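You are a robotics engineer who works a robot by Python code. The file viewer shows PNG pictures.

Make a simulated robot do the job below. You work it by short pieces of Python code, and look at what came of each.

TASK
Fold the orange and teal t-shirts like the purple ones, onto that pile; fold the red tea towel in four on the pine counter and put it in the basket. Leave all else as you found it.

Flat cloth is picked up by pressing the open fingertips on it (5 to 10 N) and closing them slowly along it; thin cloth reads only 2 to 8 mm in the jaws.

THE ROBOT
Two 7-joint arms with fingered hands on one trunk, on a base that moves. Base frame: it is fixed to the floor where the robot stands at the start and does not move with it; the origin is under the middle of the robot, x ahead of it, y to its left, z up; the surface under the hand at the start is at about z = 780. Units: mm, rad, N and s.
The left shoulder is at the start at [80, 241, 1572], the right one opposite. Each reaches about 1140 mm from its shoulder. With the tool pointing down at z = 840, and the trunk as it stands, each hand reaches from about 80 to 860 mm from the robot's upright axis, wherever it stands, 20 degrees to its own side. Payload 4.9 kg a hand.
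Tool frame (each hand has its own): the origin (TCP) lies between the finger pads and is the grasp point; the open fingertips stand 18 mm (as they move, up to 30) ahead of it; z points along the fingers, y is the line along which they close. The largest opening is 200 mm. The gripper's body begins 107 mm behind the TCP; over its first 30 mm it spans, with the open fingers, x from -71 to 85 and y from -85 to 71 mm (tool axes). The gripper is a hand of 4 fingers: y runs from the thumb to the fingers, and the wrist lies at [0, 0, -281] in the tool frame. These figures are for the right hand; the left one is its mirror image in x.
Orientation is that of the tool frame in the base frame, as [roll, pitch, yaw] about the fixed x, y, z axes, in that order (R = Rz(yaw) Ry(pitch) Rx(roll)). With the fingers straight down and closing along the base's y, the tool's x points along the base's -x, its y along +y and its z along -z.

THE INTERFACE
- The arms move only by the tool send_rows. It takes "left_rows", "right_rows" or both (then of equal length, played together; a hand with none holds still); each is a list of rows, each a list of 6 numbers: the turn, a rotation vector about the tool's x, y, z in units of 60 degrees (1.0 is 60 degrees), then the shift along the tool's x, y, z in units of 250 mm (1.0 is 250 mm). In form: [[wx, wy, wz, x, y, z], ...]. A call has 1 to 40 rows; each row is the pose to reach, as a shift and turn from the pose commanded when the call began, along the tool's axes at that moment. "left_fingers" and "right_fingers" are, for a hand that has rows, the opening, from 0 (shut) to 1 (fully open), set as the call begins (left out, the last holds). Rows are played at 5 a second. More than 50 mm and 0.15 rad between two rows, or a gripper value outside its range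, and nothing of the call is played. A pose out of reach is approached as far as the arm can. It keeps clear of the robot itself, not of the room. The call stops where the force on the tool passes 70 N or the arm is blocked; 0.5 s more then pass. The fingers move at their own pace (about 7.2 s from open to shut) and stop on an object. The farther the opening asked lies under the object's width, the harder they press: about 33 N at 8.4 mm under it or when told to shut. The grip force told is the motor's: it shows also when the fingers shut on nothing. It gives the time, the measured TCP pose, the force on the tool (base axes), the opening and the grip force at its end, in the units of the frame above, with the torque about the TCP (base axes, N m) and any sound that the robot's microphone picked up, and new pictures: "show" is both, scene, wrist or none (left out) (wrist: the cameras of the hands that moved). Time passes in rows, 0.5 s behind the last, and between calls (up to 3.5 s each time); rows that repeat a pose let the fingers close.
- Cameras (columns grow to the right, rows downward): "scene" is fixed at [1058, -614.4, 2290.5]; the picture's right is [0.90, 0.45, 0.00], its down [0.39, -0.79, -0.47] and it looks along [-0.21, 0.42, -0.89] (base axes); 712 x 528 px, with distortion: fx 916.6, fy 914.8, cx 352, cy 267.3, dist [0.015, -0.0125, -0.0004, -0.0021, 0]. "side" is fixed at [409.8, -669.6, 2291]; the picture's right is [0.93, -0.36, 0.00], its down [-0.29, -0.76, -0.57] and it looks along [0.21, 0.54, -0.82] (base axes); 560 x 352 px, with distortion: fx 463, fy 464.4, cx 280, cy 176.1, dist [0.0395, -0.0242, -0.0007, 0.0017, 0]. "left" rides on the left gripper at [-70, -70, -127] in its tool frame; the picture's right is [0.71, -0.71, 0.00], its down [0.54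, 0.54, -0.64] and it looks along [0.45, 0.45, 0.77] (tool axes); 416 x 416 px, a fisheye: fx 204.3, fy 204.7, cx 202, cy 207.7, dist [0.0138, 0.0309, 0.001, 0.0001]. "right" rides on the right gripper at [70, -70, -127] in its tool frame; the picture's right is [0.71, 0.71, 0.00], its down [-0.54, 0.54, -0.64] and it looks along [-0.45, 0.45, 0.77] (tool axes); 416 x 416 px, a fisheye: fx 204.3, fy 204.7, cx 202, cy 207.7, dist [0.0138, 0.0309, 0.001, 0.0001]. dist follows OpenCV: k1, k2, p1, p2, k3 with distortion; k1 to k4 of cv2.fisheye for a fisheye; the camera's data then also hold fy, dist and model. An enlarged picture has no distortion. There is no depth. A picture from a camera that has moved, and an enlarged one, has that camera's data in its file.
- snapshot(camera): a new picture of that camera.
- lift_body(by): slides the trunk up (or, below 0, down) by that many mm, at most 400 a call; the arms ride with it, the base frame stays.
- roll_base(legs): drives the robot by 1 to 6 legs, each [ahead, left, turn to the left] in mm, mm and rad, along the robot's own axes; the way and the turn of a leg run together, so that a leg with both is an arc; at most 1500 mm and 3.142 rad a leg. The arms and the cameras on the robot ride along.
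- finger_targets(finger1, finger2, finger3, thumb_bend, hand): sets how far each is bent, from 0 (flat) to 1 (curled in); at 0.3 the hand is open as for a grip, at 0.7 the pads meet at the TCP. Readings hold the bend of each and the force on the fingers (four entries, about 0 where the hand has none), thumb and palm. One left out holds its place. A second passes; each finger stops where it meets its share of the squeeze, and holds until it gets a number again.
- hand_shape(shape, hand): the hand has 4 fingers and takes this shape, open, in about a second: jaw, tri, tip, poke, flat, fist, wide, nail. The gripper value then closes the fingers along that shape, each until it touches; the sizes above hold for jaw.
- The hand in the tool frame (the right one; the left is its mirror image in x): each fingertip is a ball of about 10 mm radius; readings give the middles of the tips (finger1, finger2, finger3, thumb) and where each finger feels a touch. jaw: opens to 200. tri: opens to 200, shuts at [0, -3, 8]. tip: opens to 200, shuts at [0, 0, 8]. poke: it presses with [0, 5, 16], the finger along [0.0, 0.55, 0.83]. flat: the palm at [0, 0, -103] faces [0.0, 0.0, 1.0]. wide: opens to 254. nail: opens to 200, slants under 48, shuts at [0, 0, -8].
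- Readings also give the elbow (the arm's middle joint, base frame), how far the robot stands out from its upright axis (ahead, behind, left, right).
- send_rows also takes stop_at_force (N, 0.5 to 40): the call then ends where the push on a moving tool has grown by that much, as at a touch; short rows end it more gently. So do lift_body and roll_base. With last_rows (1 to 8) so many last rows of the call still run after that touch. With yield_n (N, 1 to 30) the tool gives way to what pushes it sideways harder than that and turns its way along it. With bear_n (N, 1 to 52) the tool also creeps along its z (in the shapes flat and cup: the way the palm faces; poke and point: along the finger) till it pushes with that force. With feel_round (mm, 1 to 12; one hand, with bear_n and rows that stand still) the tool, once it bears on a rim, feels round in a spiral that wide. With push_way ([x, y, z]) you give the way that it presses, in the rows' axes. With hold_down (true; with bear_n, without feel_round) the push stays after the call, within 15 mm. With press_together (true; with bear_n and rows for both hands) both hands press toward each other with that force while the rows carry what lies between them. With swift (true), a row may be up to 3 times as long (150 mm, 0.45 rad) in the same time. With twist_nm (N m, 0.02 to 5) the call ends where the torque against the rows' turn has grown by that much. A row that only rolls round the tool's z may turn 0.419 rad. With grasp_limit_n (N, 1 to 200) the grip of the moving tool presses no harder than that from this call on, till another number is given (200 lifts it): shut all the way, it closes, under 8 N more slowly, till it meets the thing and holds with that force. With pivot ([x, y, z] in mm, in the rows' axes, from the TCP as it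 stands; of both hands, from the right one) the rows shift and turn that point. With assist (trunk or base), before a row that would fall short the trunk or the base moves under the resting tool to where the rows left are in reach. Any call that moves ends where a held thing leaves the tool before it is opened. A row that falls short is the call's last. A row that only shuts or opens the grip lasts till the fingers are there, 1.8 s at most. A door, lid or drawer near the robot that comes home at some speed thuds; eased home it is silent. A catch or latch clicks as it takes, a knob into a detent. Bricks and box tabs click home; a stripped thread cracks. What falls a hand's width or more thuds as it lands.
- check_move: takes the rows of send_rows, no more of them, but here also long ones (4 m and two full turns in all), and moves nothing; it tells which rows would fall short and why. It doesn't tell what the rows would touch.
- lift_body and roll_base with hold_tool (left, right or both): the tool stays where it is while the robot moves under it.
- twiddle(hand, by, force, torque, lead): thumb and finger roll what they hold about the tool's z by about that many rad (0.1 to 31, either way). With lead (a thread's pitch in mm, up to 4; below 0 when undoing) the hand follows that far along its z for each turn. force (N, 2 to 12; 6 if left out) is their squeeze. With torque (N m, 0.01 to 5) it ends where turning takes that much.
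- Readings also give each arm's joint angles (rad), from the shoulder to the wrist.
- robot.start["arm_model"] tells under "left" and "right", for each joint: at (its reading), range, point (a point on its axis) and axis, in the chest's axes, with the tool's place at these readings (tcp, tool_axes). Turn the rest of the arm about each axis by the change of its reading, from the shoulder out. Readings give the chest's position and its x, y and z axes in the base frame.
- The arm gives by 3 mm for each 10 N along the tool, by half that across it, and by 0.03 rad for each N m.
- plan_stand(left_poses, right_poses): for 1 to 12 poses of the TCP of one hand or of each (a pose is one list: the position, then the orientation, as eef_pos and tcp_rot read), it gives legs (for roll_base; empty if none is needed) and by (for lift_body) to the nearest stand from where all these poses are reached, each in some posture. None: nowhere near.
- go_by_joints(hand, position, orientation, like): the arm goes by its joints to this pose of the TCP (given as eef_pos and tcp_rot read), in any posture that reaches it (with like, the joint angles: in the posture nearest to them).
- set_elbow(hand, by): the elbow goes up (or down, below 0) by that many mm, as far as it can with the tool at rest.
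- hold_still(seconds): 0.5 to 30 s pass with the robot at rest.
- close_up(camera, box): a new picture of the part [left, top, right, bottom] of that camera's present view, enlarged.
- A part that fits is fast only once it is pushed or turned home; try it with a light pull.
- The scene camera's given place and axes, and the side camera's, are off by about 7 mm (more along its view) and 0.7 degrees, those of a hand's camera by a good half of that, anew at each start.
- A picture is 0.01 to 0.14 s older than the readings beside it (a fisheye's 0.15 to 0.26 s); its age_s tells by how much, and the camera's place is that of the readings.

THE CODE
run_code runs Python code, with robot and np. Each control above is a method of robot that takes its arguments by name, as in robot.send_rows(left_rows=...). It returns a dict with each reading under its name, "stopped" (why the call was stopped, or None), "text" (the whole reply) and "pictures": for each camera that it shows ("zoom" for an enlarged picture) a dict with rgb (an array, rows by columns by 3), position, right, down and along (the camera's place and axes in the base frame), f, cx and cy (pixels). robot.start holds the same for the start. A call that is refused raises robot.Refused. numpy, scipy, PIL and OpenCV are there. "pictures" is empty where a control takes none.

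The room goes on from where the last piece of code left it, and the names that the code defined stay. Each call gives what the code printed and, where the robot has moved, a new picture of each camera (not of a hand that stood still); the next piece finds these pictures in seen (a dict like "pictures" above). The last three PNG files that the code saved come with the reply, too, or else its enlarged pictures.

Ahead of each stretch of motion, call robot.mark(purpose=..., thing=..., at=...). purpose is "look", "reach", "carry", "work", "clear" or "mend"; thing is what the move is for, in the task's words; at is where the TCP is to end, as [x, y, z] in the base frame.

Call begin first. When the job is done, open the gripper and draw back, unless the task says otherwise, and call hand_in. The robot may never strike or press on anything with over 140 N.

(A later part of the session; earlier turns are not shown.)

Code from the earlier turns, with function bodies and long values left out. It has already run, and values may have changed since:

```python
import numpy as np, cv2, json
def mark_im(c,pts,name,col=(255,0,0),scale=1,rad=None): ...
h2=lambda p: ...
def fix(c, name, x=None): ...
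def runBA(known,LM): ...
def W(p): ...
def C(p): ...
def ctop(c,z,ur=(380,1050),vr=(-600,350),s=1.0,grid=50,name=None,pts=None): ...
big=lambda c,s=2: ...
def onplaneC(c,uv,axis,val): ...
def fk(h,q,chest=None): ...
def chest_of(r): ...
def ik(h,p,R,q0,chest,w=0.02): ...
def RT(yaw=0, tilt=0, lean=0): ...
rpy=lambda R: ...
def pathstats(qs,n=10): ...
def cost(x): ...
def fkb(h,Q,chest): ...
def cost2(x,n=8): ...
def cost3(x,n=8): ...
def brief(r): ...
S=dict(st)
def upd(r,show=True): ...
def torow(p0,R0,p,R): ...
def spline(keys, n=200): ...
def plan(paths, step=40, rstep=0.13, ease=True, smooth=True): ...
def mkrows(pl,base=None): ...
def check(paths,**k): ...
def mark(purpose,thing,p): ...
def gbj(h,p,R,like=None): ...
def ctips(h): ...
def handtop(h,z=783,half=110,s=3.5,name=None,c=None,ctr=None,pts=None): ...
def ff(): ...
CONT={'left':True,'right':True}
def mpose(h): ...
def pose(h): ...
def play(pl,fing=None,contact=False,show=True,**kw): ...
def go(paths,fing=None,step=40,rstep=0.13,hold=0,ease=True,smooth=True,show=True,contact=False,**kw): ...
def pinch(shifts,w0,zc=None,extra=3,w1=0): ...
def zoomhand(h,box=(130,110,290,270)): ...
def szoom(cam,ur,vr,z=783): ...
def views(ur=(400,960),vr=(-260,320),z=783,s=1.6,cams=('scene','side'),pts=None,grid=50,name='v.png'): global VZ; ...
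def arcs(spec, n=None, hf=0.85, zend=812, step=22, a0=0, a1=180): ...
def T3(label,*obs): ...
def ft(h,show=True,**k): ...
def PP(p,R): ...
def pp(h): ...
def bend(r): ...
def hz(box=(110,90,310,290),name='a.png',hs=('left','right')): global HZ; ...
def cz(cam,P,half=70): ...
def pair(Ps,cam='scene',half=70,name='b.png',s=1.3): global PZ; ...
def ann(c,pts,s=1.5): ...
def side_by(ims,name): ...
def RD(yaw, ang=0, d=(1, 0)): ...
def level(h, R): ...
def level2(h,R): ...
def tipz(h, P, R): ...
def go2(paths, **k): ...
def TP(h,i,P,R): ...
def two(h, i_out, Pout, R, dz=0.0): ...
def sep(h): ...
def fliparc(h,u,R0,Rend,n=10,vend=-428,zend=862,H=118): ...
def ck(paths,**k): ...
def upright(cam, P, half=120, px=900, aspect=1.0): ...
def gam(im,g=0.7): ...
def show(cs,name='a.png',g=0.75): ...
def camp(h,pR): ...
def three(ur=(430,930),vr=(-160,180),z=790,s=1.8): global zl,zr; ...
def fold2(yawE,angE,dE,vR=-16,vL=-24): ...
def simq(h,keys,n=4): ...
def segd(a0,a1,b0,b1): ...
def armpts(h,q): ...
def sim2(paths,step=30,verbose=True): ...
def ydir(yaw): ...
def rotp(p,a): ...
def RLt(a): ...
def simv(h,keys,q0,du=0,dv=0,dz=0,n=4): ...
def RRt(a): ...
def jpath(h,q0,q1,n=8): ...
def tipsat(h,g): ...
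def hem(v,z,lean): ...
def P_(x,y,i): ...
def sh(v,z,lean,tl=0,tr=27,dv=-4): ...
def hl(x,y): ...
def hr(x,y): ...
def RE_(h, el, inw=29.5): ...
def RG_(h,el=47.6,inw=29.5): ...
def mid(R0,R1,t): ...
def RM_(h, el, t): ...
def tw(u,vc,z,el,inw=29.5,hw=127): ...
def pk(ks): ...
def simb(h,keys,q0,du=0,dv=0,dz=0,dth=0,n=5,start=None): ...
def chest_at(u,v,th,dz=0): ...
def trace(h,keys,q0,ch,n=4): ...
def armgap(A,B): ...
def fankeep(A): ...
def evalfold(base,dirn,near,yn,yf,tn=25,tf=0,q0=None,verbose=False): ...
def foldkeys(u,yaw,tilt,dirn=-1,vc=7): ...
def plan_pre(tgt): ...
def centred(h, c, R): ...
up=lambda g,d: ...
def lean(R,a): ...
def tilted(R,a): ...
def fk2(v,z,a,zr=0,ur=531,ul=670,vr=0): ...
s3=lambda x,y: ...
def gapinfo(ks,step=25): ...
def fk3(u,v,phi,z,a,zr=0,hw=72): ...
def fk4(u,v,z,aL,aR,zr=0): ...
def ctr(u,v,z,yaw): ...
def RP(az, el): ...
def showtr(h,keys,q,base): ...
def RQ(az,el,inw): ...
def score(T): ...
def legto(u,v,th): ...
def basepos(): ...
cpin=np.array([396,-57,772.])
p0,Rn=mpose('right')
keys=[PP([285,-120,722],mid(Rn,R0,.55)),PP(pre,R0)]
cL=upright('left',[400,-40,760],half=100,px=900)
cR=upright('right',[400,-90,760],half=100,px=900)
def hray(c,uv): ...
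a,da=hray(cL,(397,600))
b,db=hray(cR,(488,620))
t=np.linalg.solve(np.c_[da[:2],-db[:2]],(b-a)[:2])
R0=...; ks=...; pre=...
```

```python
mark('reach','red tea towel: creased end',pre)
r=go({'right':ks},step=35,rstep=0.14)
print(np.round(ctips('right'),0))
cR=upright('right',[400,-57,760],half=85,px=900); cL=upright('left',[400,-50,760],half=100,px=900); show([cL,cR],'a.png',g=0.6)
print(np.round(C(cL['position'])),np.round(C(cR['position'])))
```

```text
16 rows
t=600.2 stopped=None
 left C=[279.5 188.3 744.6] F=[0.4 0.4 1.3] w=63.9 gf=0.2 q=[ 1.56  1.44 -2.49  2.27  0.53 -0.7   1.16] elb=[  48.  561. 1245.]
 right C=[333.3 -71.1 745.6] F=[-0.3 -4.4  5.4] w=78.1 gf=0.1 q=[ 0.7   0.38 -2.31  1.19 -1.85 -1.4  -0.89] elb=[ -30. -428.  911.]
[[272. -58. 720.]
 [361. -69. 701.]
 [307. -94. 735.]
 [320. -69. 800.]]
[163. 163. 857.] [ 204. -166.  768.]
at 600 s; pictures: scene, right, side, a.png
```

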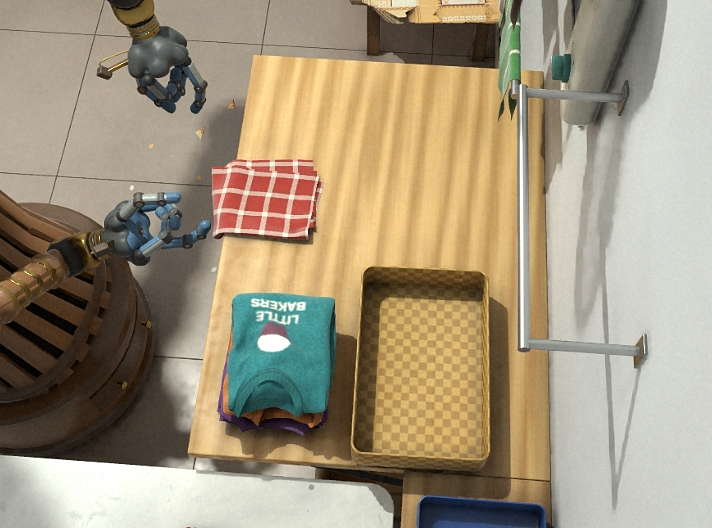

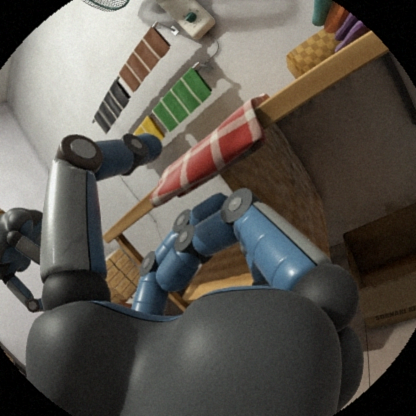

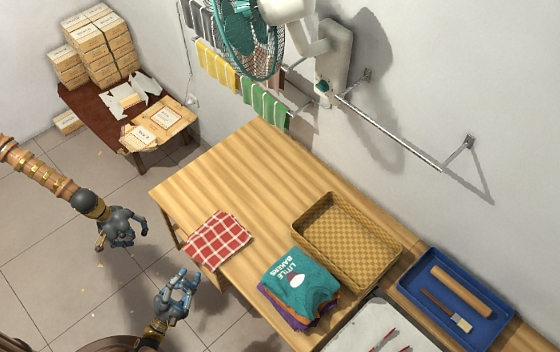

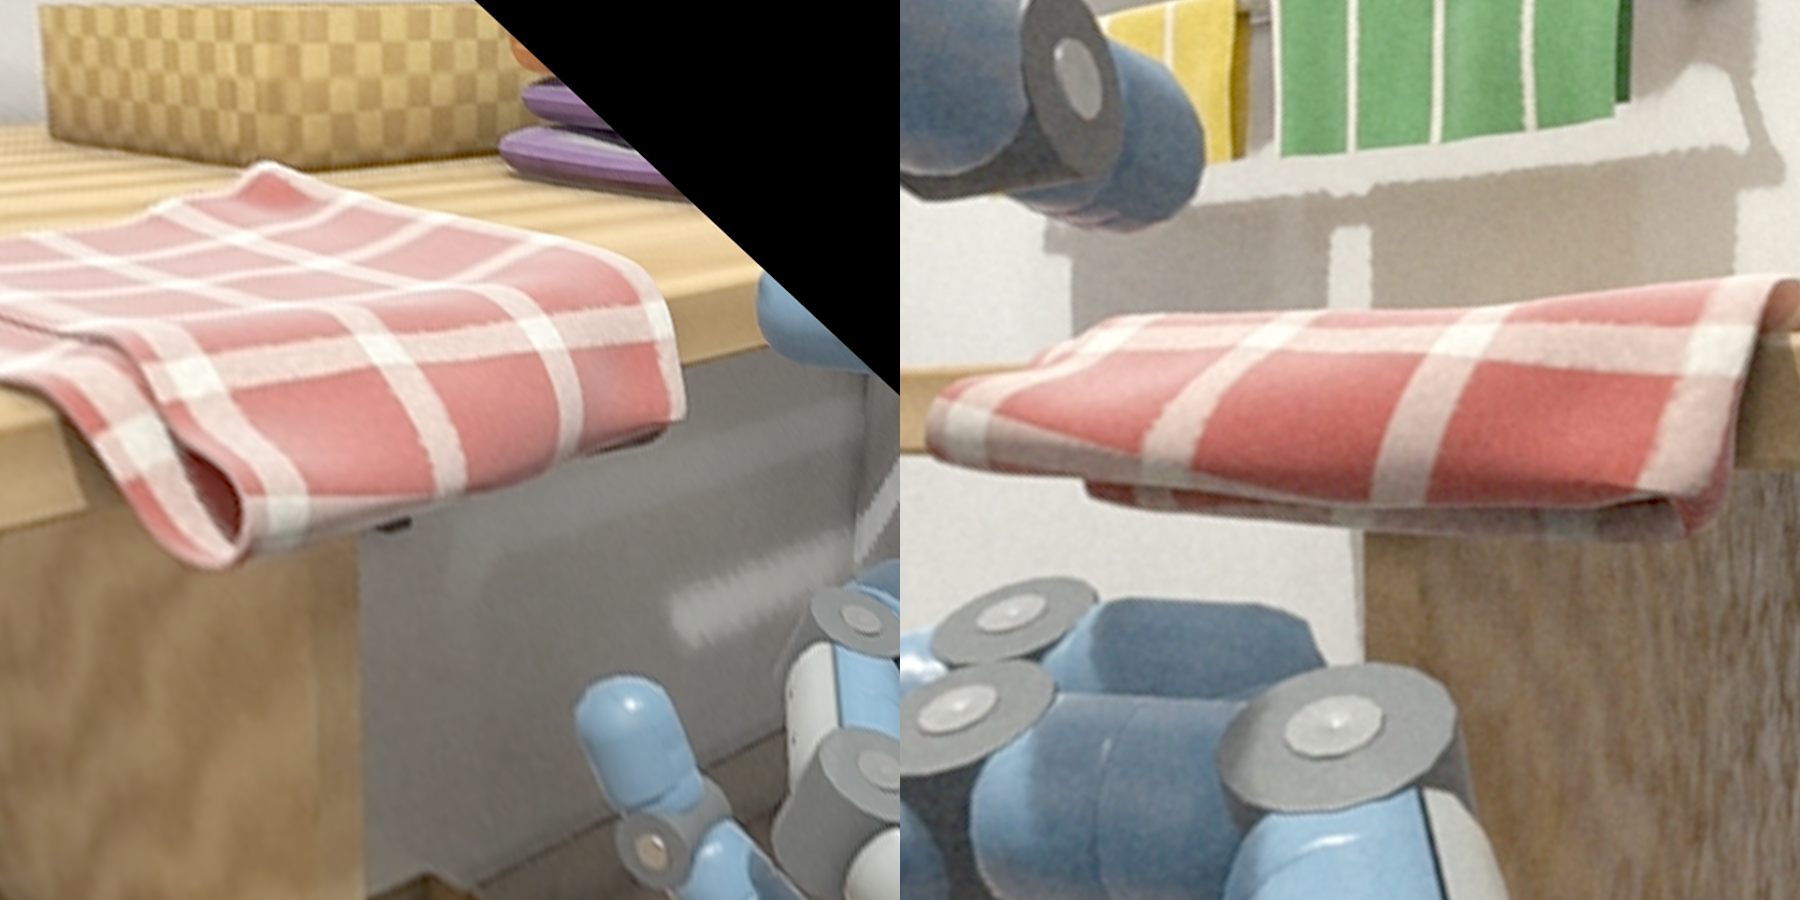

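```python
ft('right',finger2=bend(13),thumb_bend=bend(68))
Ra=RQ(0,22,12); Rb=RQ(0,16,12); Rc=RQ(0,6,12)
ks=[TP('right',1,[385,-66,716],Ra),TP('right',1,[413,-60,727],Ra),TP('right',1,[404,-60,746],Rb),TP('right',1,[401.5,-60,774],Rc)]
for k in ks: print(np.round(tipsat('right',k)).tolist(),np.round(k[0]+k[1]@np.array(S['right_fingertips'][2])))
t=ck({'right':ks},step=12); print(t)
```

```text
t 601.4 right [[-26.8, 0.2, -61.8], [0.1, 27.3, 12.1], [16.8, 0.0, -32.2], [0.4, -70.0, 8.3]] [1.0, 0.62, 0.88, 0.46] [0.1, 0.1, 0.0, 0.0, 0.0, 0.1] gf 0.1 w 87.4 F [-0.6 -4.5  5.3] z 745.4
[[385.0, -66.0, 716.0], [345.0, -67.0, 805.0]] [338. -92. 726.]
[[413.0, -60.0, 727.0], [373.0, -61.0, 816.0]] [366. -86. 737.]
[[404.0, -60.0, 746.0], [374.0, -61.0, 839.0]] [358. -86. 761.]
[[402.0, -60.0, 774.0], [388.0, -61.0, 870.0]] [359. -86. 797.]
11 rows: every row is in reach
at 601 s; pictures: scene, right, side
```

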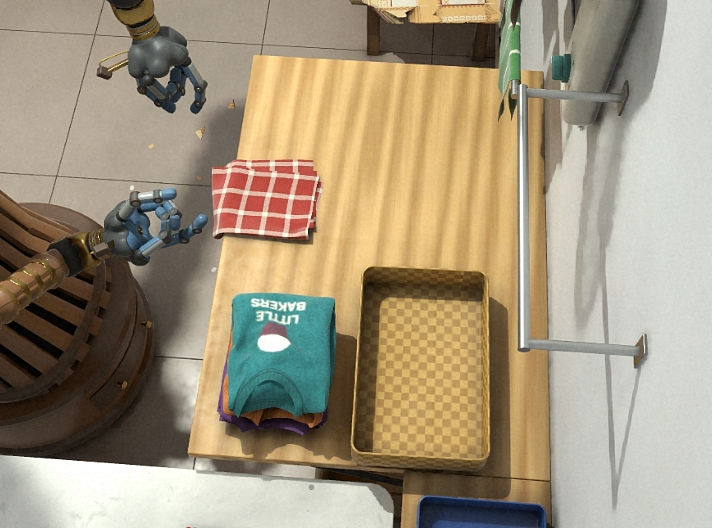

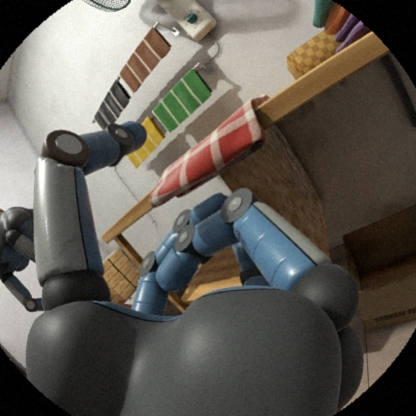

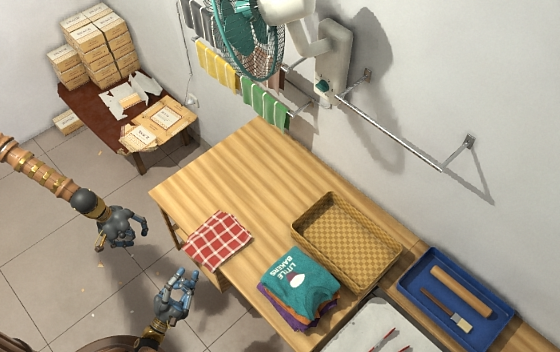

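```python
upd(robot.hold_still(seconds=0.5),False); print(S['right_fingertips'])
ks=[TP('right',1,[385,-66,716],Ra),TP('right',1,[412,-60,727],Ra),TP('right',1,[403,-60,746],Rb),TP('right',1,[401.5,-60,774],Rc)]
for k in ks: print(np.round(tipsat('right',k)).tolist(),np.round(k[0]+k[1]@np.array(S['right_fingertips'][2])))
mark('reach','red tea towel: creased end',ks[-1][0])
if S['right_fingertips'][1][1]<18:
    r=go2({'right':ks},step=12)
    print(np.round(ctips('right'),0))
    cR=upright('right',[400,-57,780],half=85,px=900); cL=upright('left',[400,-50,775],half=100,px=900); show([cL,cR],'a.png',g=0.6)
    c1=upright('scene',[410,-55,785],half=110,px=900); c2=upright('side',[410,-55,785],half=110,px=900); show([c1,c2],'b.png')
```

```text
[[-26.8, 0.2, -61.8], [0.2, 15.5, 8.9], [16.8, 0.0, -32.2], [0.4, -70.0, 8.3]]
[[385.0, -66.0, 716.0], [352.0, -66.0, 795.0]] [345. -91. 717.]
[[412.0, -60.0, 727.0], [379.0, -60.0, 806.0]] [372. -85. 728.]
[[403.0, -60.0, 746.0], [379.0, -60.0, 828.0]] [363. -85. 751.]
[[402.0, -60.0, 774.0], [392.0, -60.0, 859.0]] [363. -85. 786.]
12 rows
t=604.8 stopped=None
 left C=[279.4 188.1 744.5] F=[-0.3 -0.9  0.6] w=63.9 gf=0.0 q=[ 1.56  1.44 -2.49  2.27  0.53 -0.7   1.15] elb=[  48.  561. 1245.]
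 right C=[390.6 -62.4 788.3] F=[ 0.7 -2.6  4.2] w=83.4 gf=0.0 q=[ 0.92  0.44 -2.33  1.57 -1.55 -1.04 -1.18] elb=[ -40. -471.  920.]
[[325. -49. 782.]
 [401. -61. 774.]
 [363. -85. 786.]
 [391. -60. 854.]]
at 605 s; pictures: scene, right, side, a.png, b.png
```

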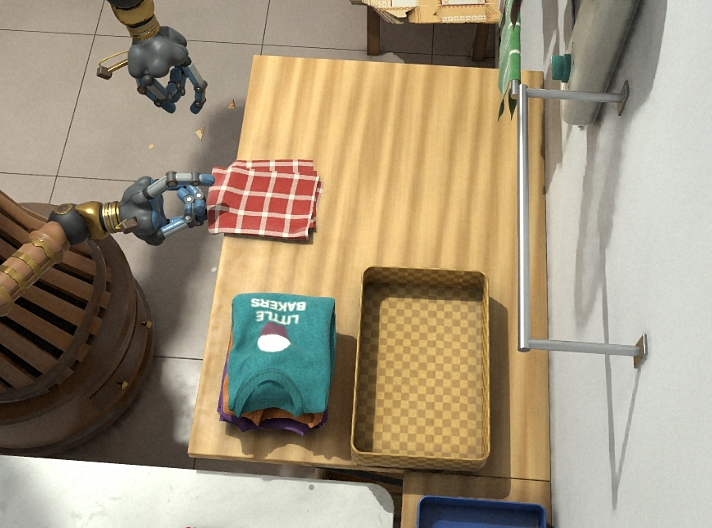

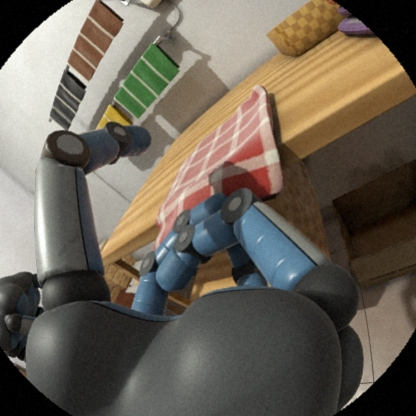

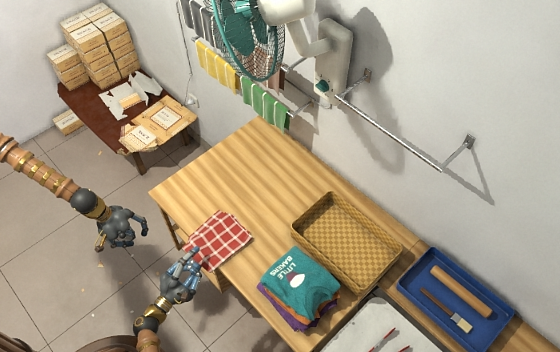

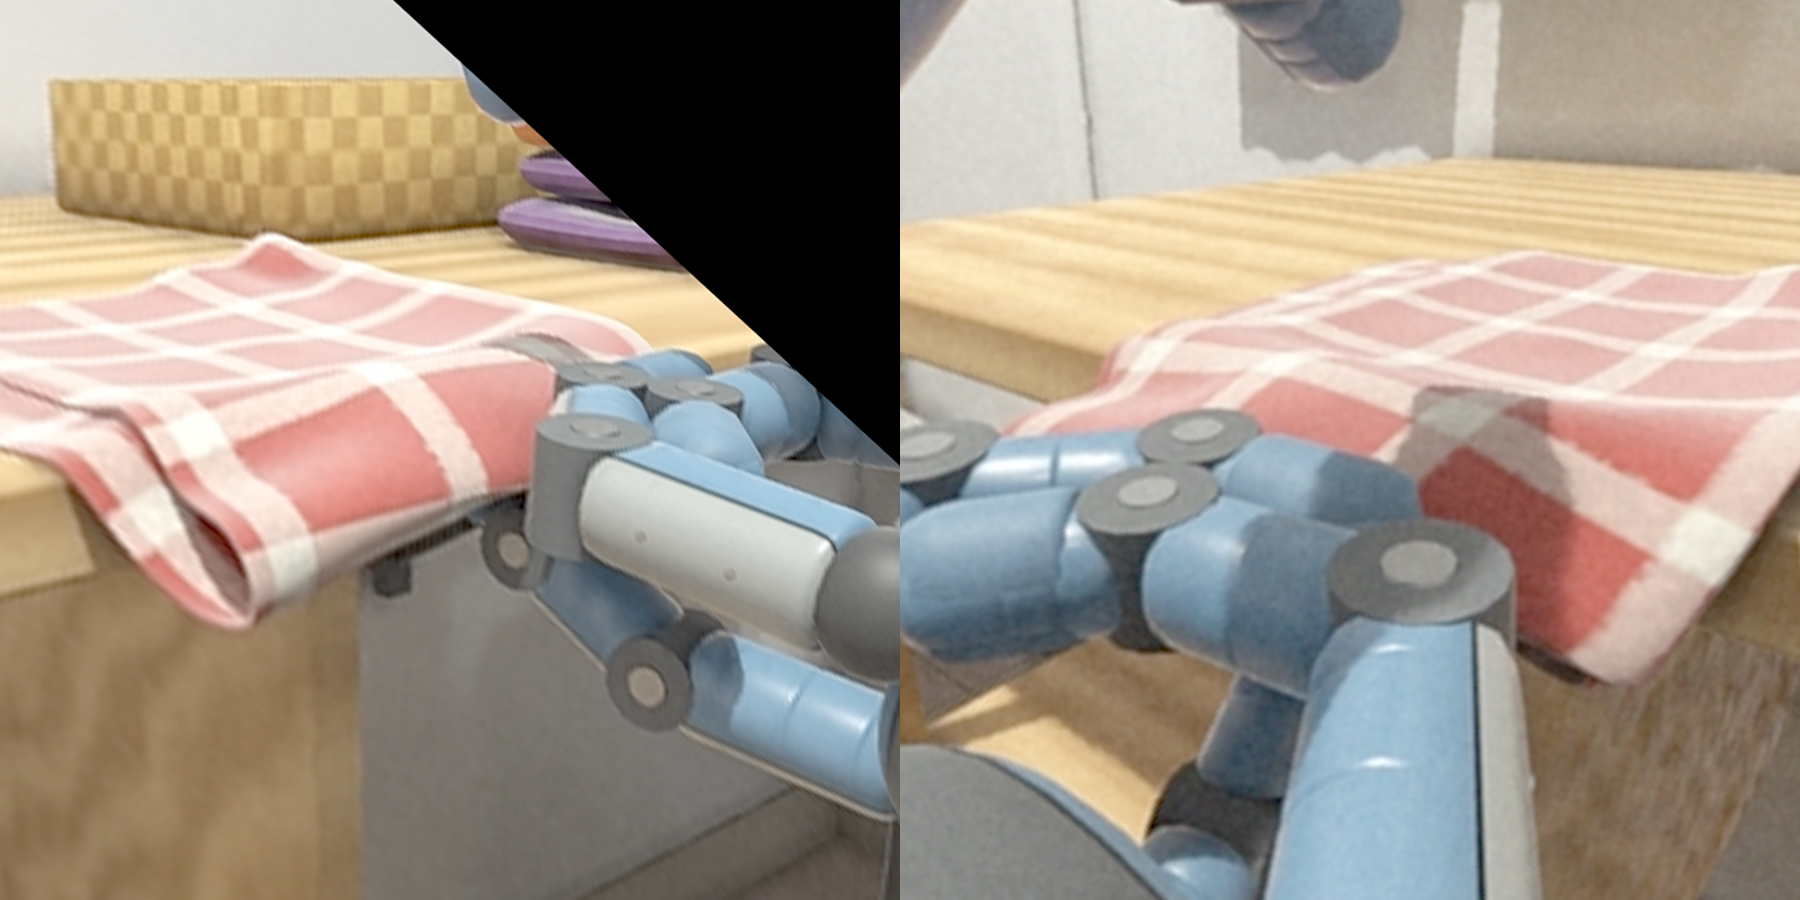

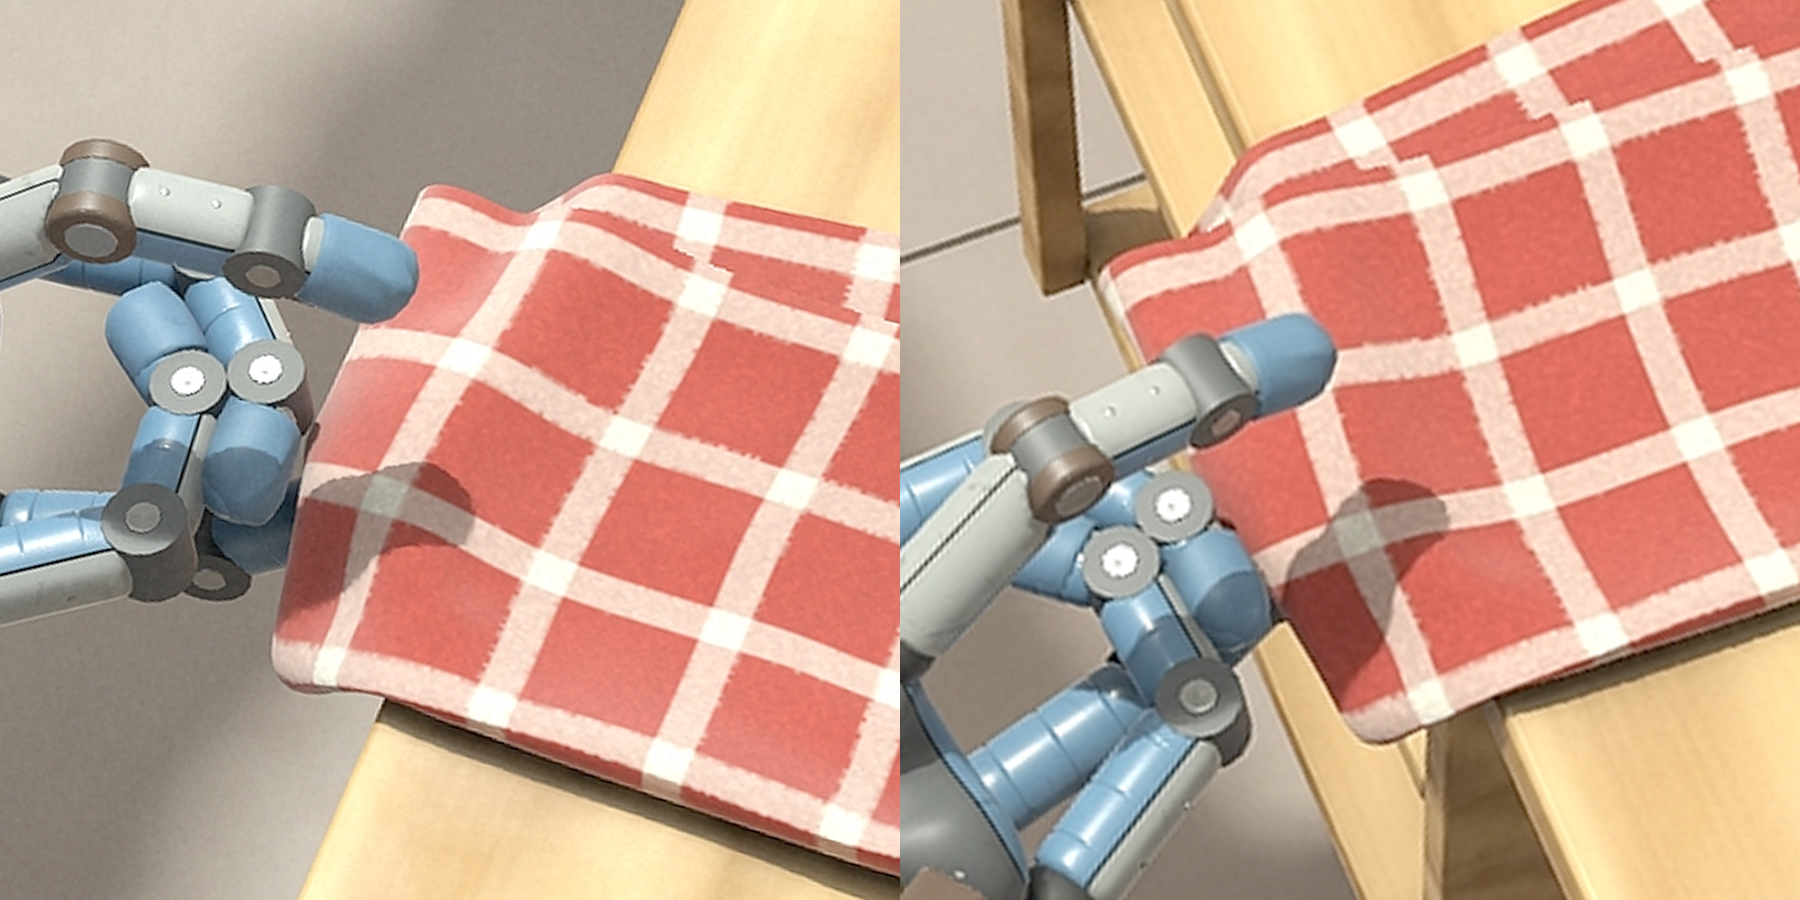

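```python
mark('reach','red tea towel: pinch its creased end',mpose('right')[0])
ft('right',finger2=0.72,thumb_bend=0.745)
upd(robot.hold_still(seconds=1.0),False)
print(sep('right'),S['right_fingertips'],S['right_bend'],S['right_finger forces'],np.round(ctips('right')[[1,3]],1))
cR=upright('right',[400,-57,780],half=85,px=900); cL=upright('left',[400,-50,775],half=100,px=900); show([cL,cR],'a.png',g=0.6)
c1=upright('scene',[410,-55,785],half=110,px=900); c2=upright('side',[410,-55,785],half=110,px=900); show([c1,c2],'b.png')
```

```text
t 606.1 right [[-26.8, 0.2, -61.8], [-0.3, 6.3, 4.7], [16.8, 0.0, -32.2], [0.4, -15.6, 8.0]] [1.0, 0.72, 0.88, 0.7] [0.0, 0.0, 0.0, 0.0, 0.1, 0.0] gf 0.1 w 61.7 F [ 1.1 -2.5  4.1] z 788.3
20.8 [[-26.8, 0.2, -61.8], [0.1, 12.3, 7.6], [16.8, 0.0, -32.2], [0.5, -8.4, 5.8]] [1.0, 0.69, 0.88, 0.71] [0.1, 0.0, 0.0, 0.0, 0.1, 0.0] [[399.2 -60.6 776.8]
 [395.5 -61.4 797.2]]
at 607 s; pictures: scene, right, side, a.png, b.png
```

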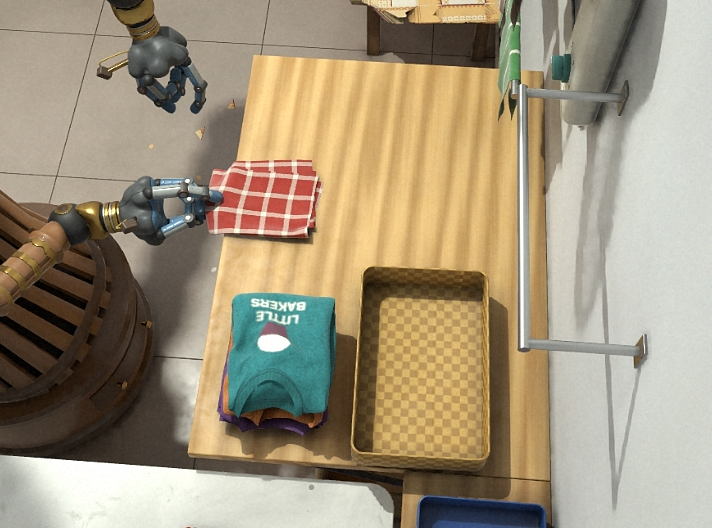

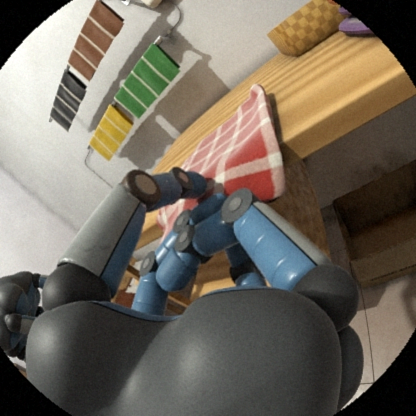

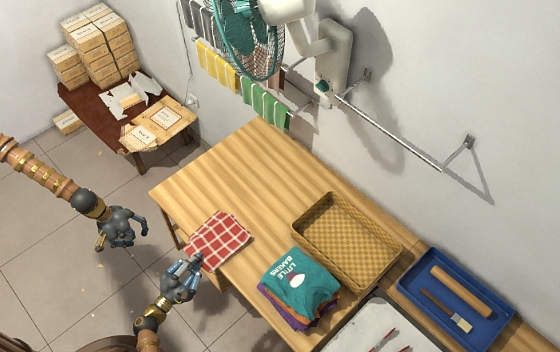

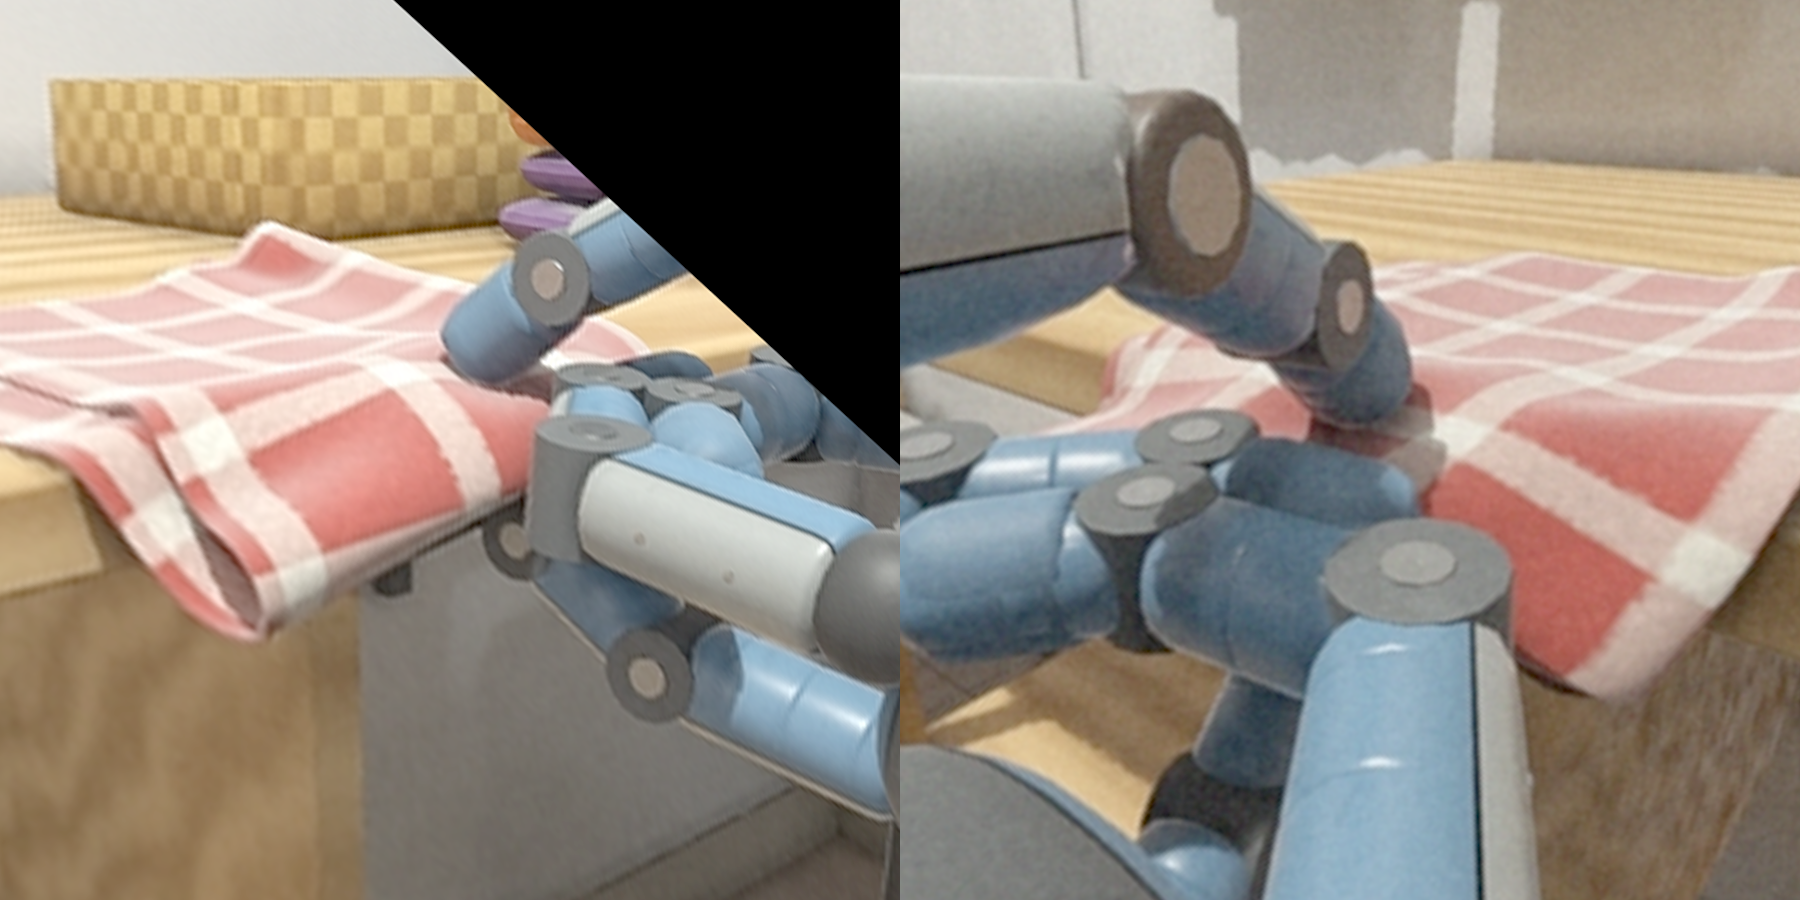

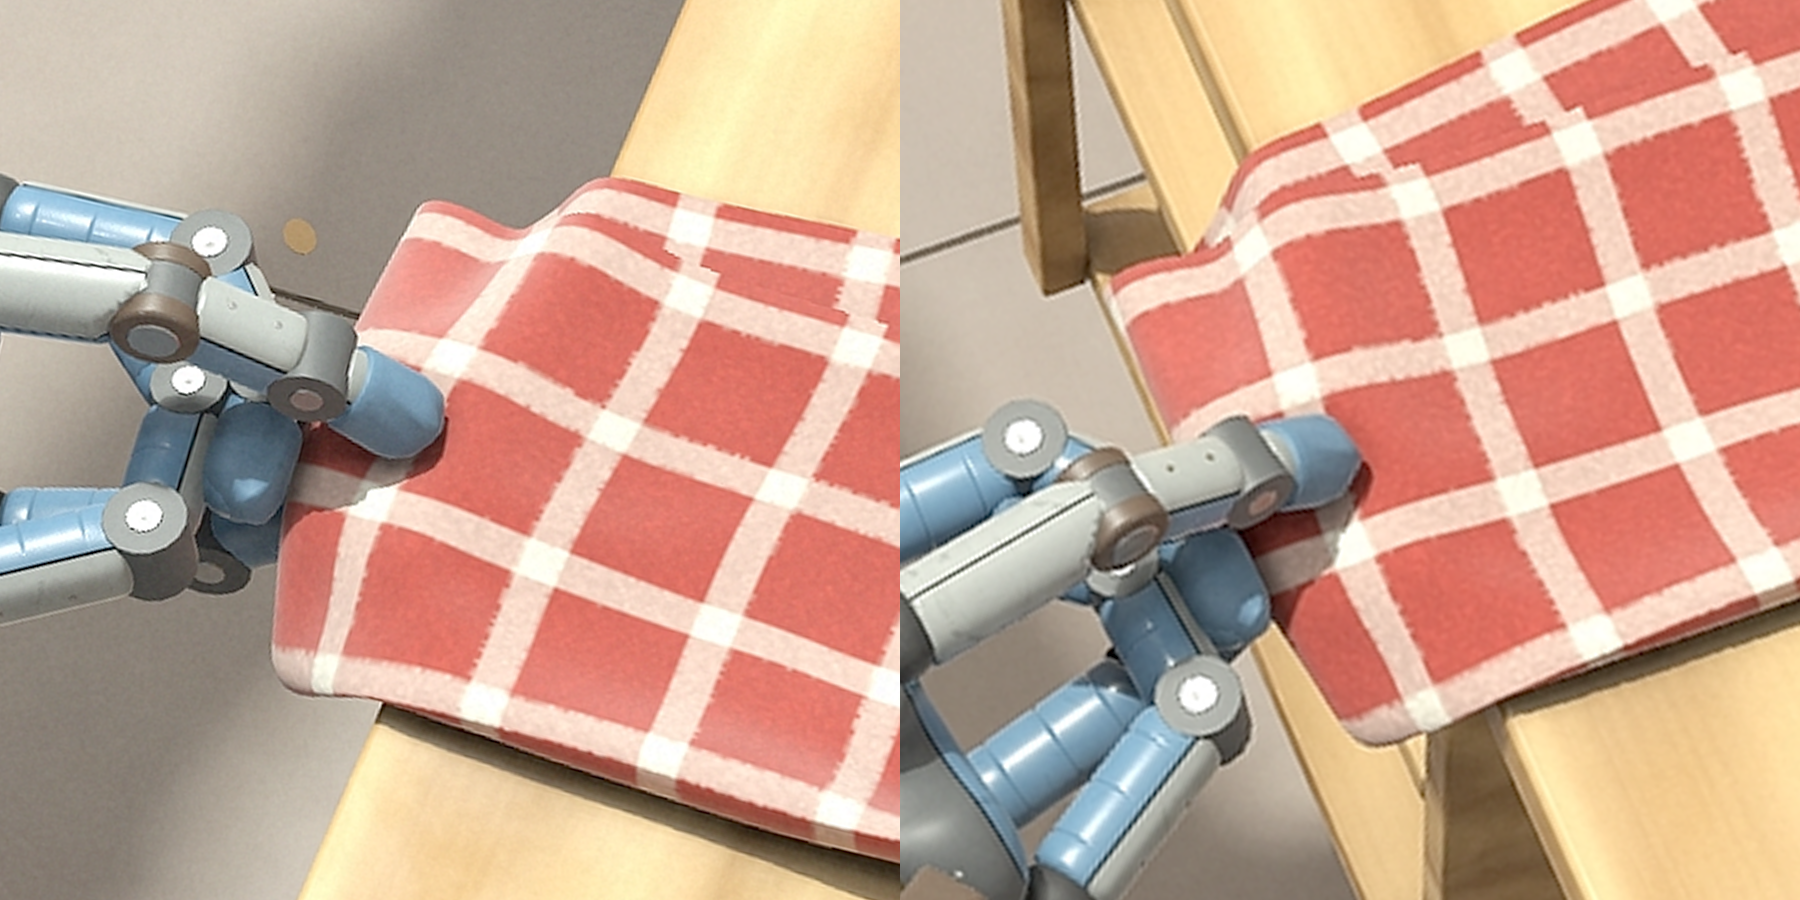

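```python
mark('carry','red tea towel: to the basket',[500,-60,1010])
ks=[PP([397,-61,803],RQ(0,-2,12)),PP([420,-61,842],RQ(0,-30,12))]
t=ck({'right':ks},step=15); print(t)
r=go({'right':ks},step=15,rstep=0.11); print(sep('right'))
if not r['stopped'] and sep('right')>17:
    r=upd(robot.lift_body(by=130)); CONT['left']=False;CONT['right']=False; print(sep('right'))
cL=upright('left',[440,-60,880],half=150,px=900); c1=upright('scene',[450,-60,870],half=150,px=900); show([cL,c1],'a.png',g=0.65)
```

```text
6 rows: every row is in reach
6 rows
t=608.7 stopped=None
 left C=[279.6 188.3 744.4] F=[-0.3 -1.   0.7] w=63.9 gf=0.1 q=[ 1.56  1.44 -2.49  2.27  0.53 -0.7   1.15] elb=[  48.  561. 1245.]
 right C=[413.5 -61.9 846.3] F=[ 0.9 -2.8  3.4] w=58.6 gf=0.0 q=[ 0.93  0.44 -2.05  2.04 -0.42 -1.1  -2.08] elb=[ -34. -477.  924.]
19.6
t=611.0 stopped=None
 left C=[280.2 188.9 873.2] F=[ 0.1 -0.2  1.1] w=63.9 gf=0.0 q=[ 1.56  1.44 -2.49  2.27  0.53 -0.7   1.15] elb=[  47.  561. 1374.]
 right C=[413.8 -62.  975.5] F=[ 0.8 -1.1  1.9] w=58.6 gf=0.1 q=[ 0.94  0.44 -2.05  2.04 -0.42 -1.1  -2.07] elb=[ -34. -477. 1054.]
19.6
at 611 s; pictures: scene, right, left, side, a.png
```

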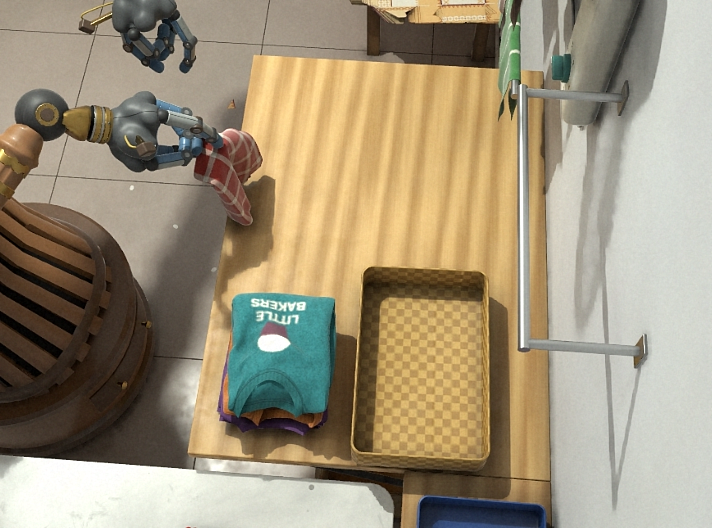

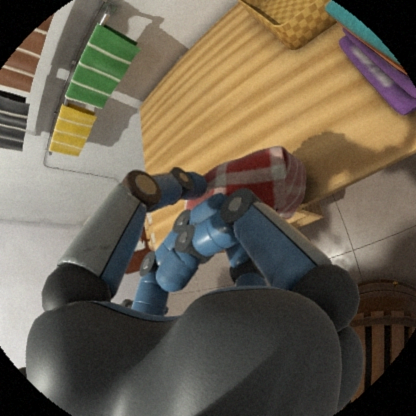

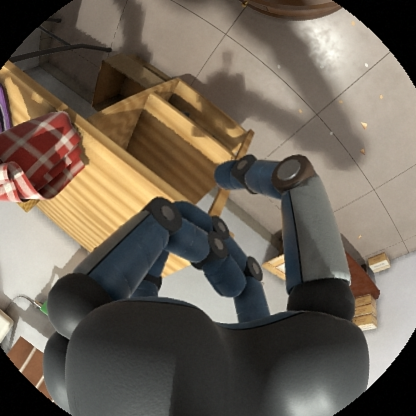

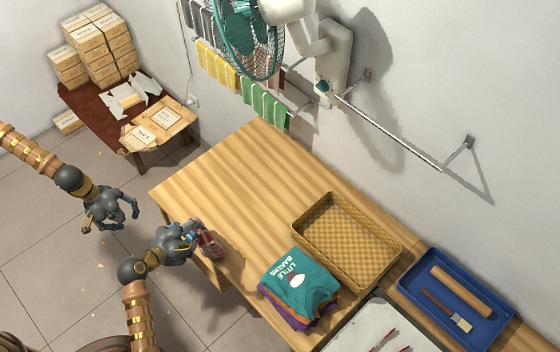

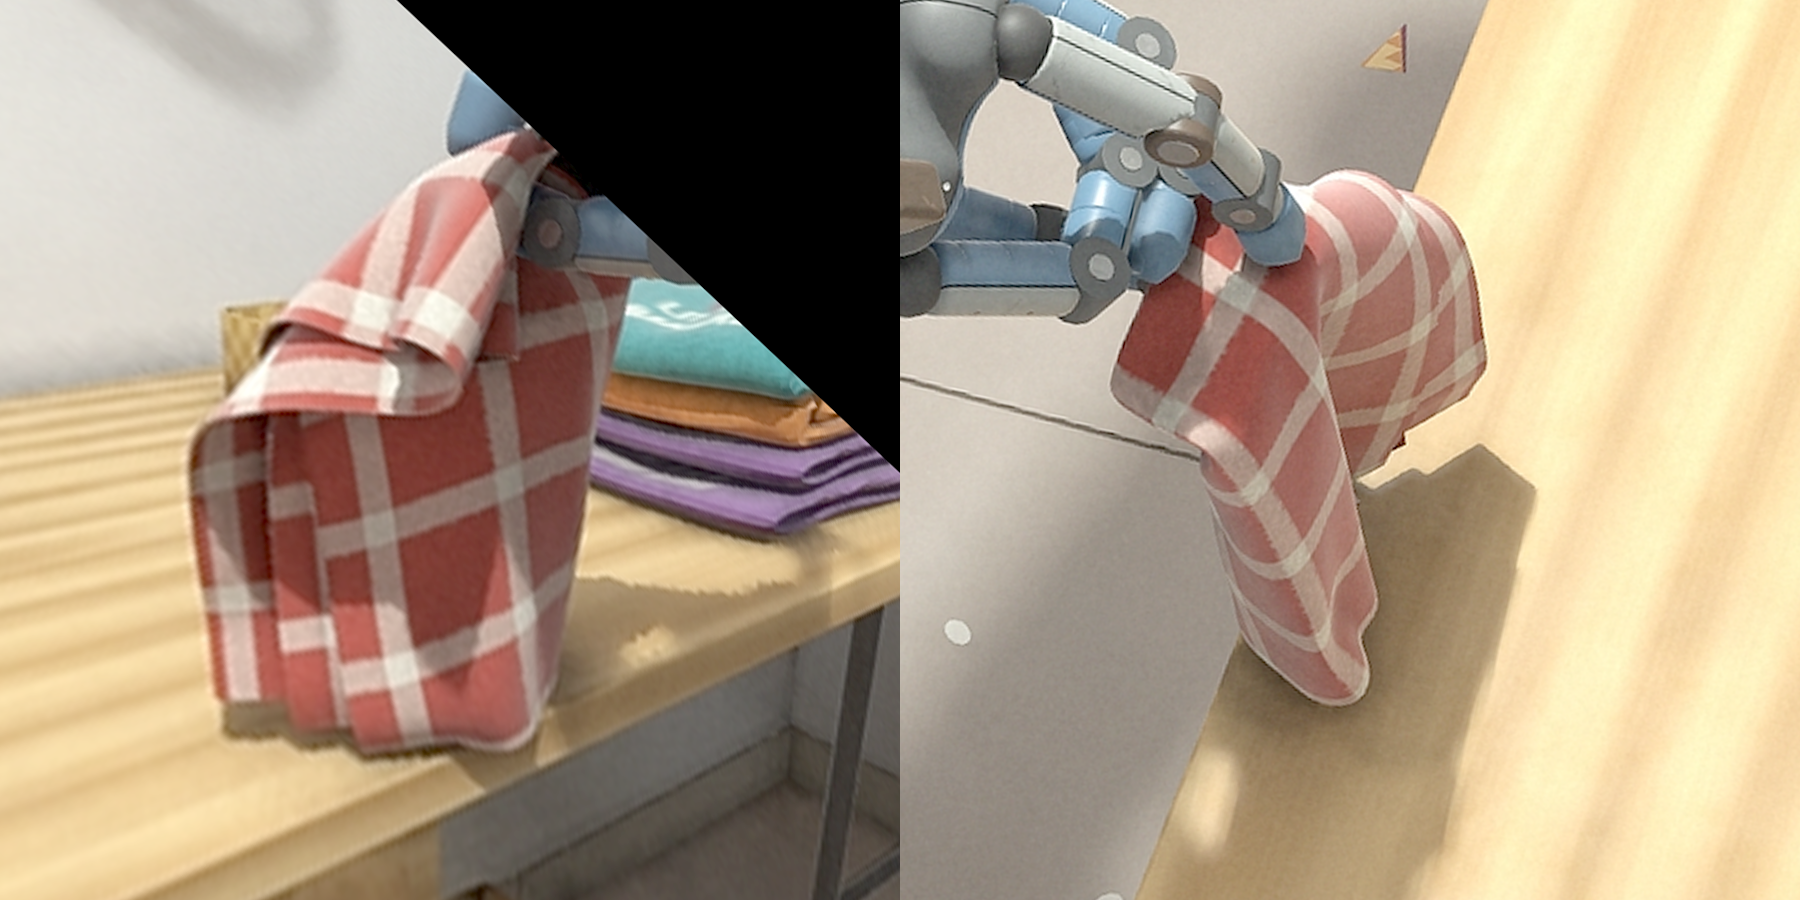

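```python
ks=[PP([455,-62,1005],RQ(-10,-50,12)),PP([500,-68,1030],RQ(-30,-72,12))]
t=ck({'right':ks},step=25); print(t)
if 'every row' in t:
    mark('carry','red tea towel: to the basket',[500,-68,1030])
    r=go({'right':ks},step=25,rstep=0.12); print(sep('right'))
    c2=upright('side',[500,-68,930],half=150,px=900); c1=upright('scene',[500,-68,930],half=150,px=900); show([c1,c2],'a.png',g=0.7)
    cL=upright('left',[500,-68,920],half=150,px=900); cR=upright('right',[500,-68,930],half=130,px=900); show([cL,cR],'b.png',g=0.65)
```

```text
8 rows: every row is in reach
8 rows
t=614.8 stopped=None
 left C=[280.2 188.4 874.1] F=[0.9 0.9 1.2] w=63.9 gf=0.2 q=[ 1.56  1.44 -2.49  2.27  0.53 -0.7   1.15] elb=[  46.  561. 1374.]
 right C=[ 497.2  -69.6 1038.7] F=[0.5 1.4 2.1] w=58.3 gf=0.1 q=[ 0.04  0.66 -0.95  1.75  0.31 -1.82 -1.82] elb=[ 150. -370. 1128.]
19.6
at 617 s; pictures: scene, right, side, a.png, b.png
```

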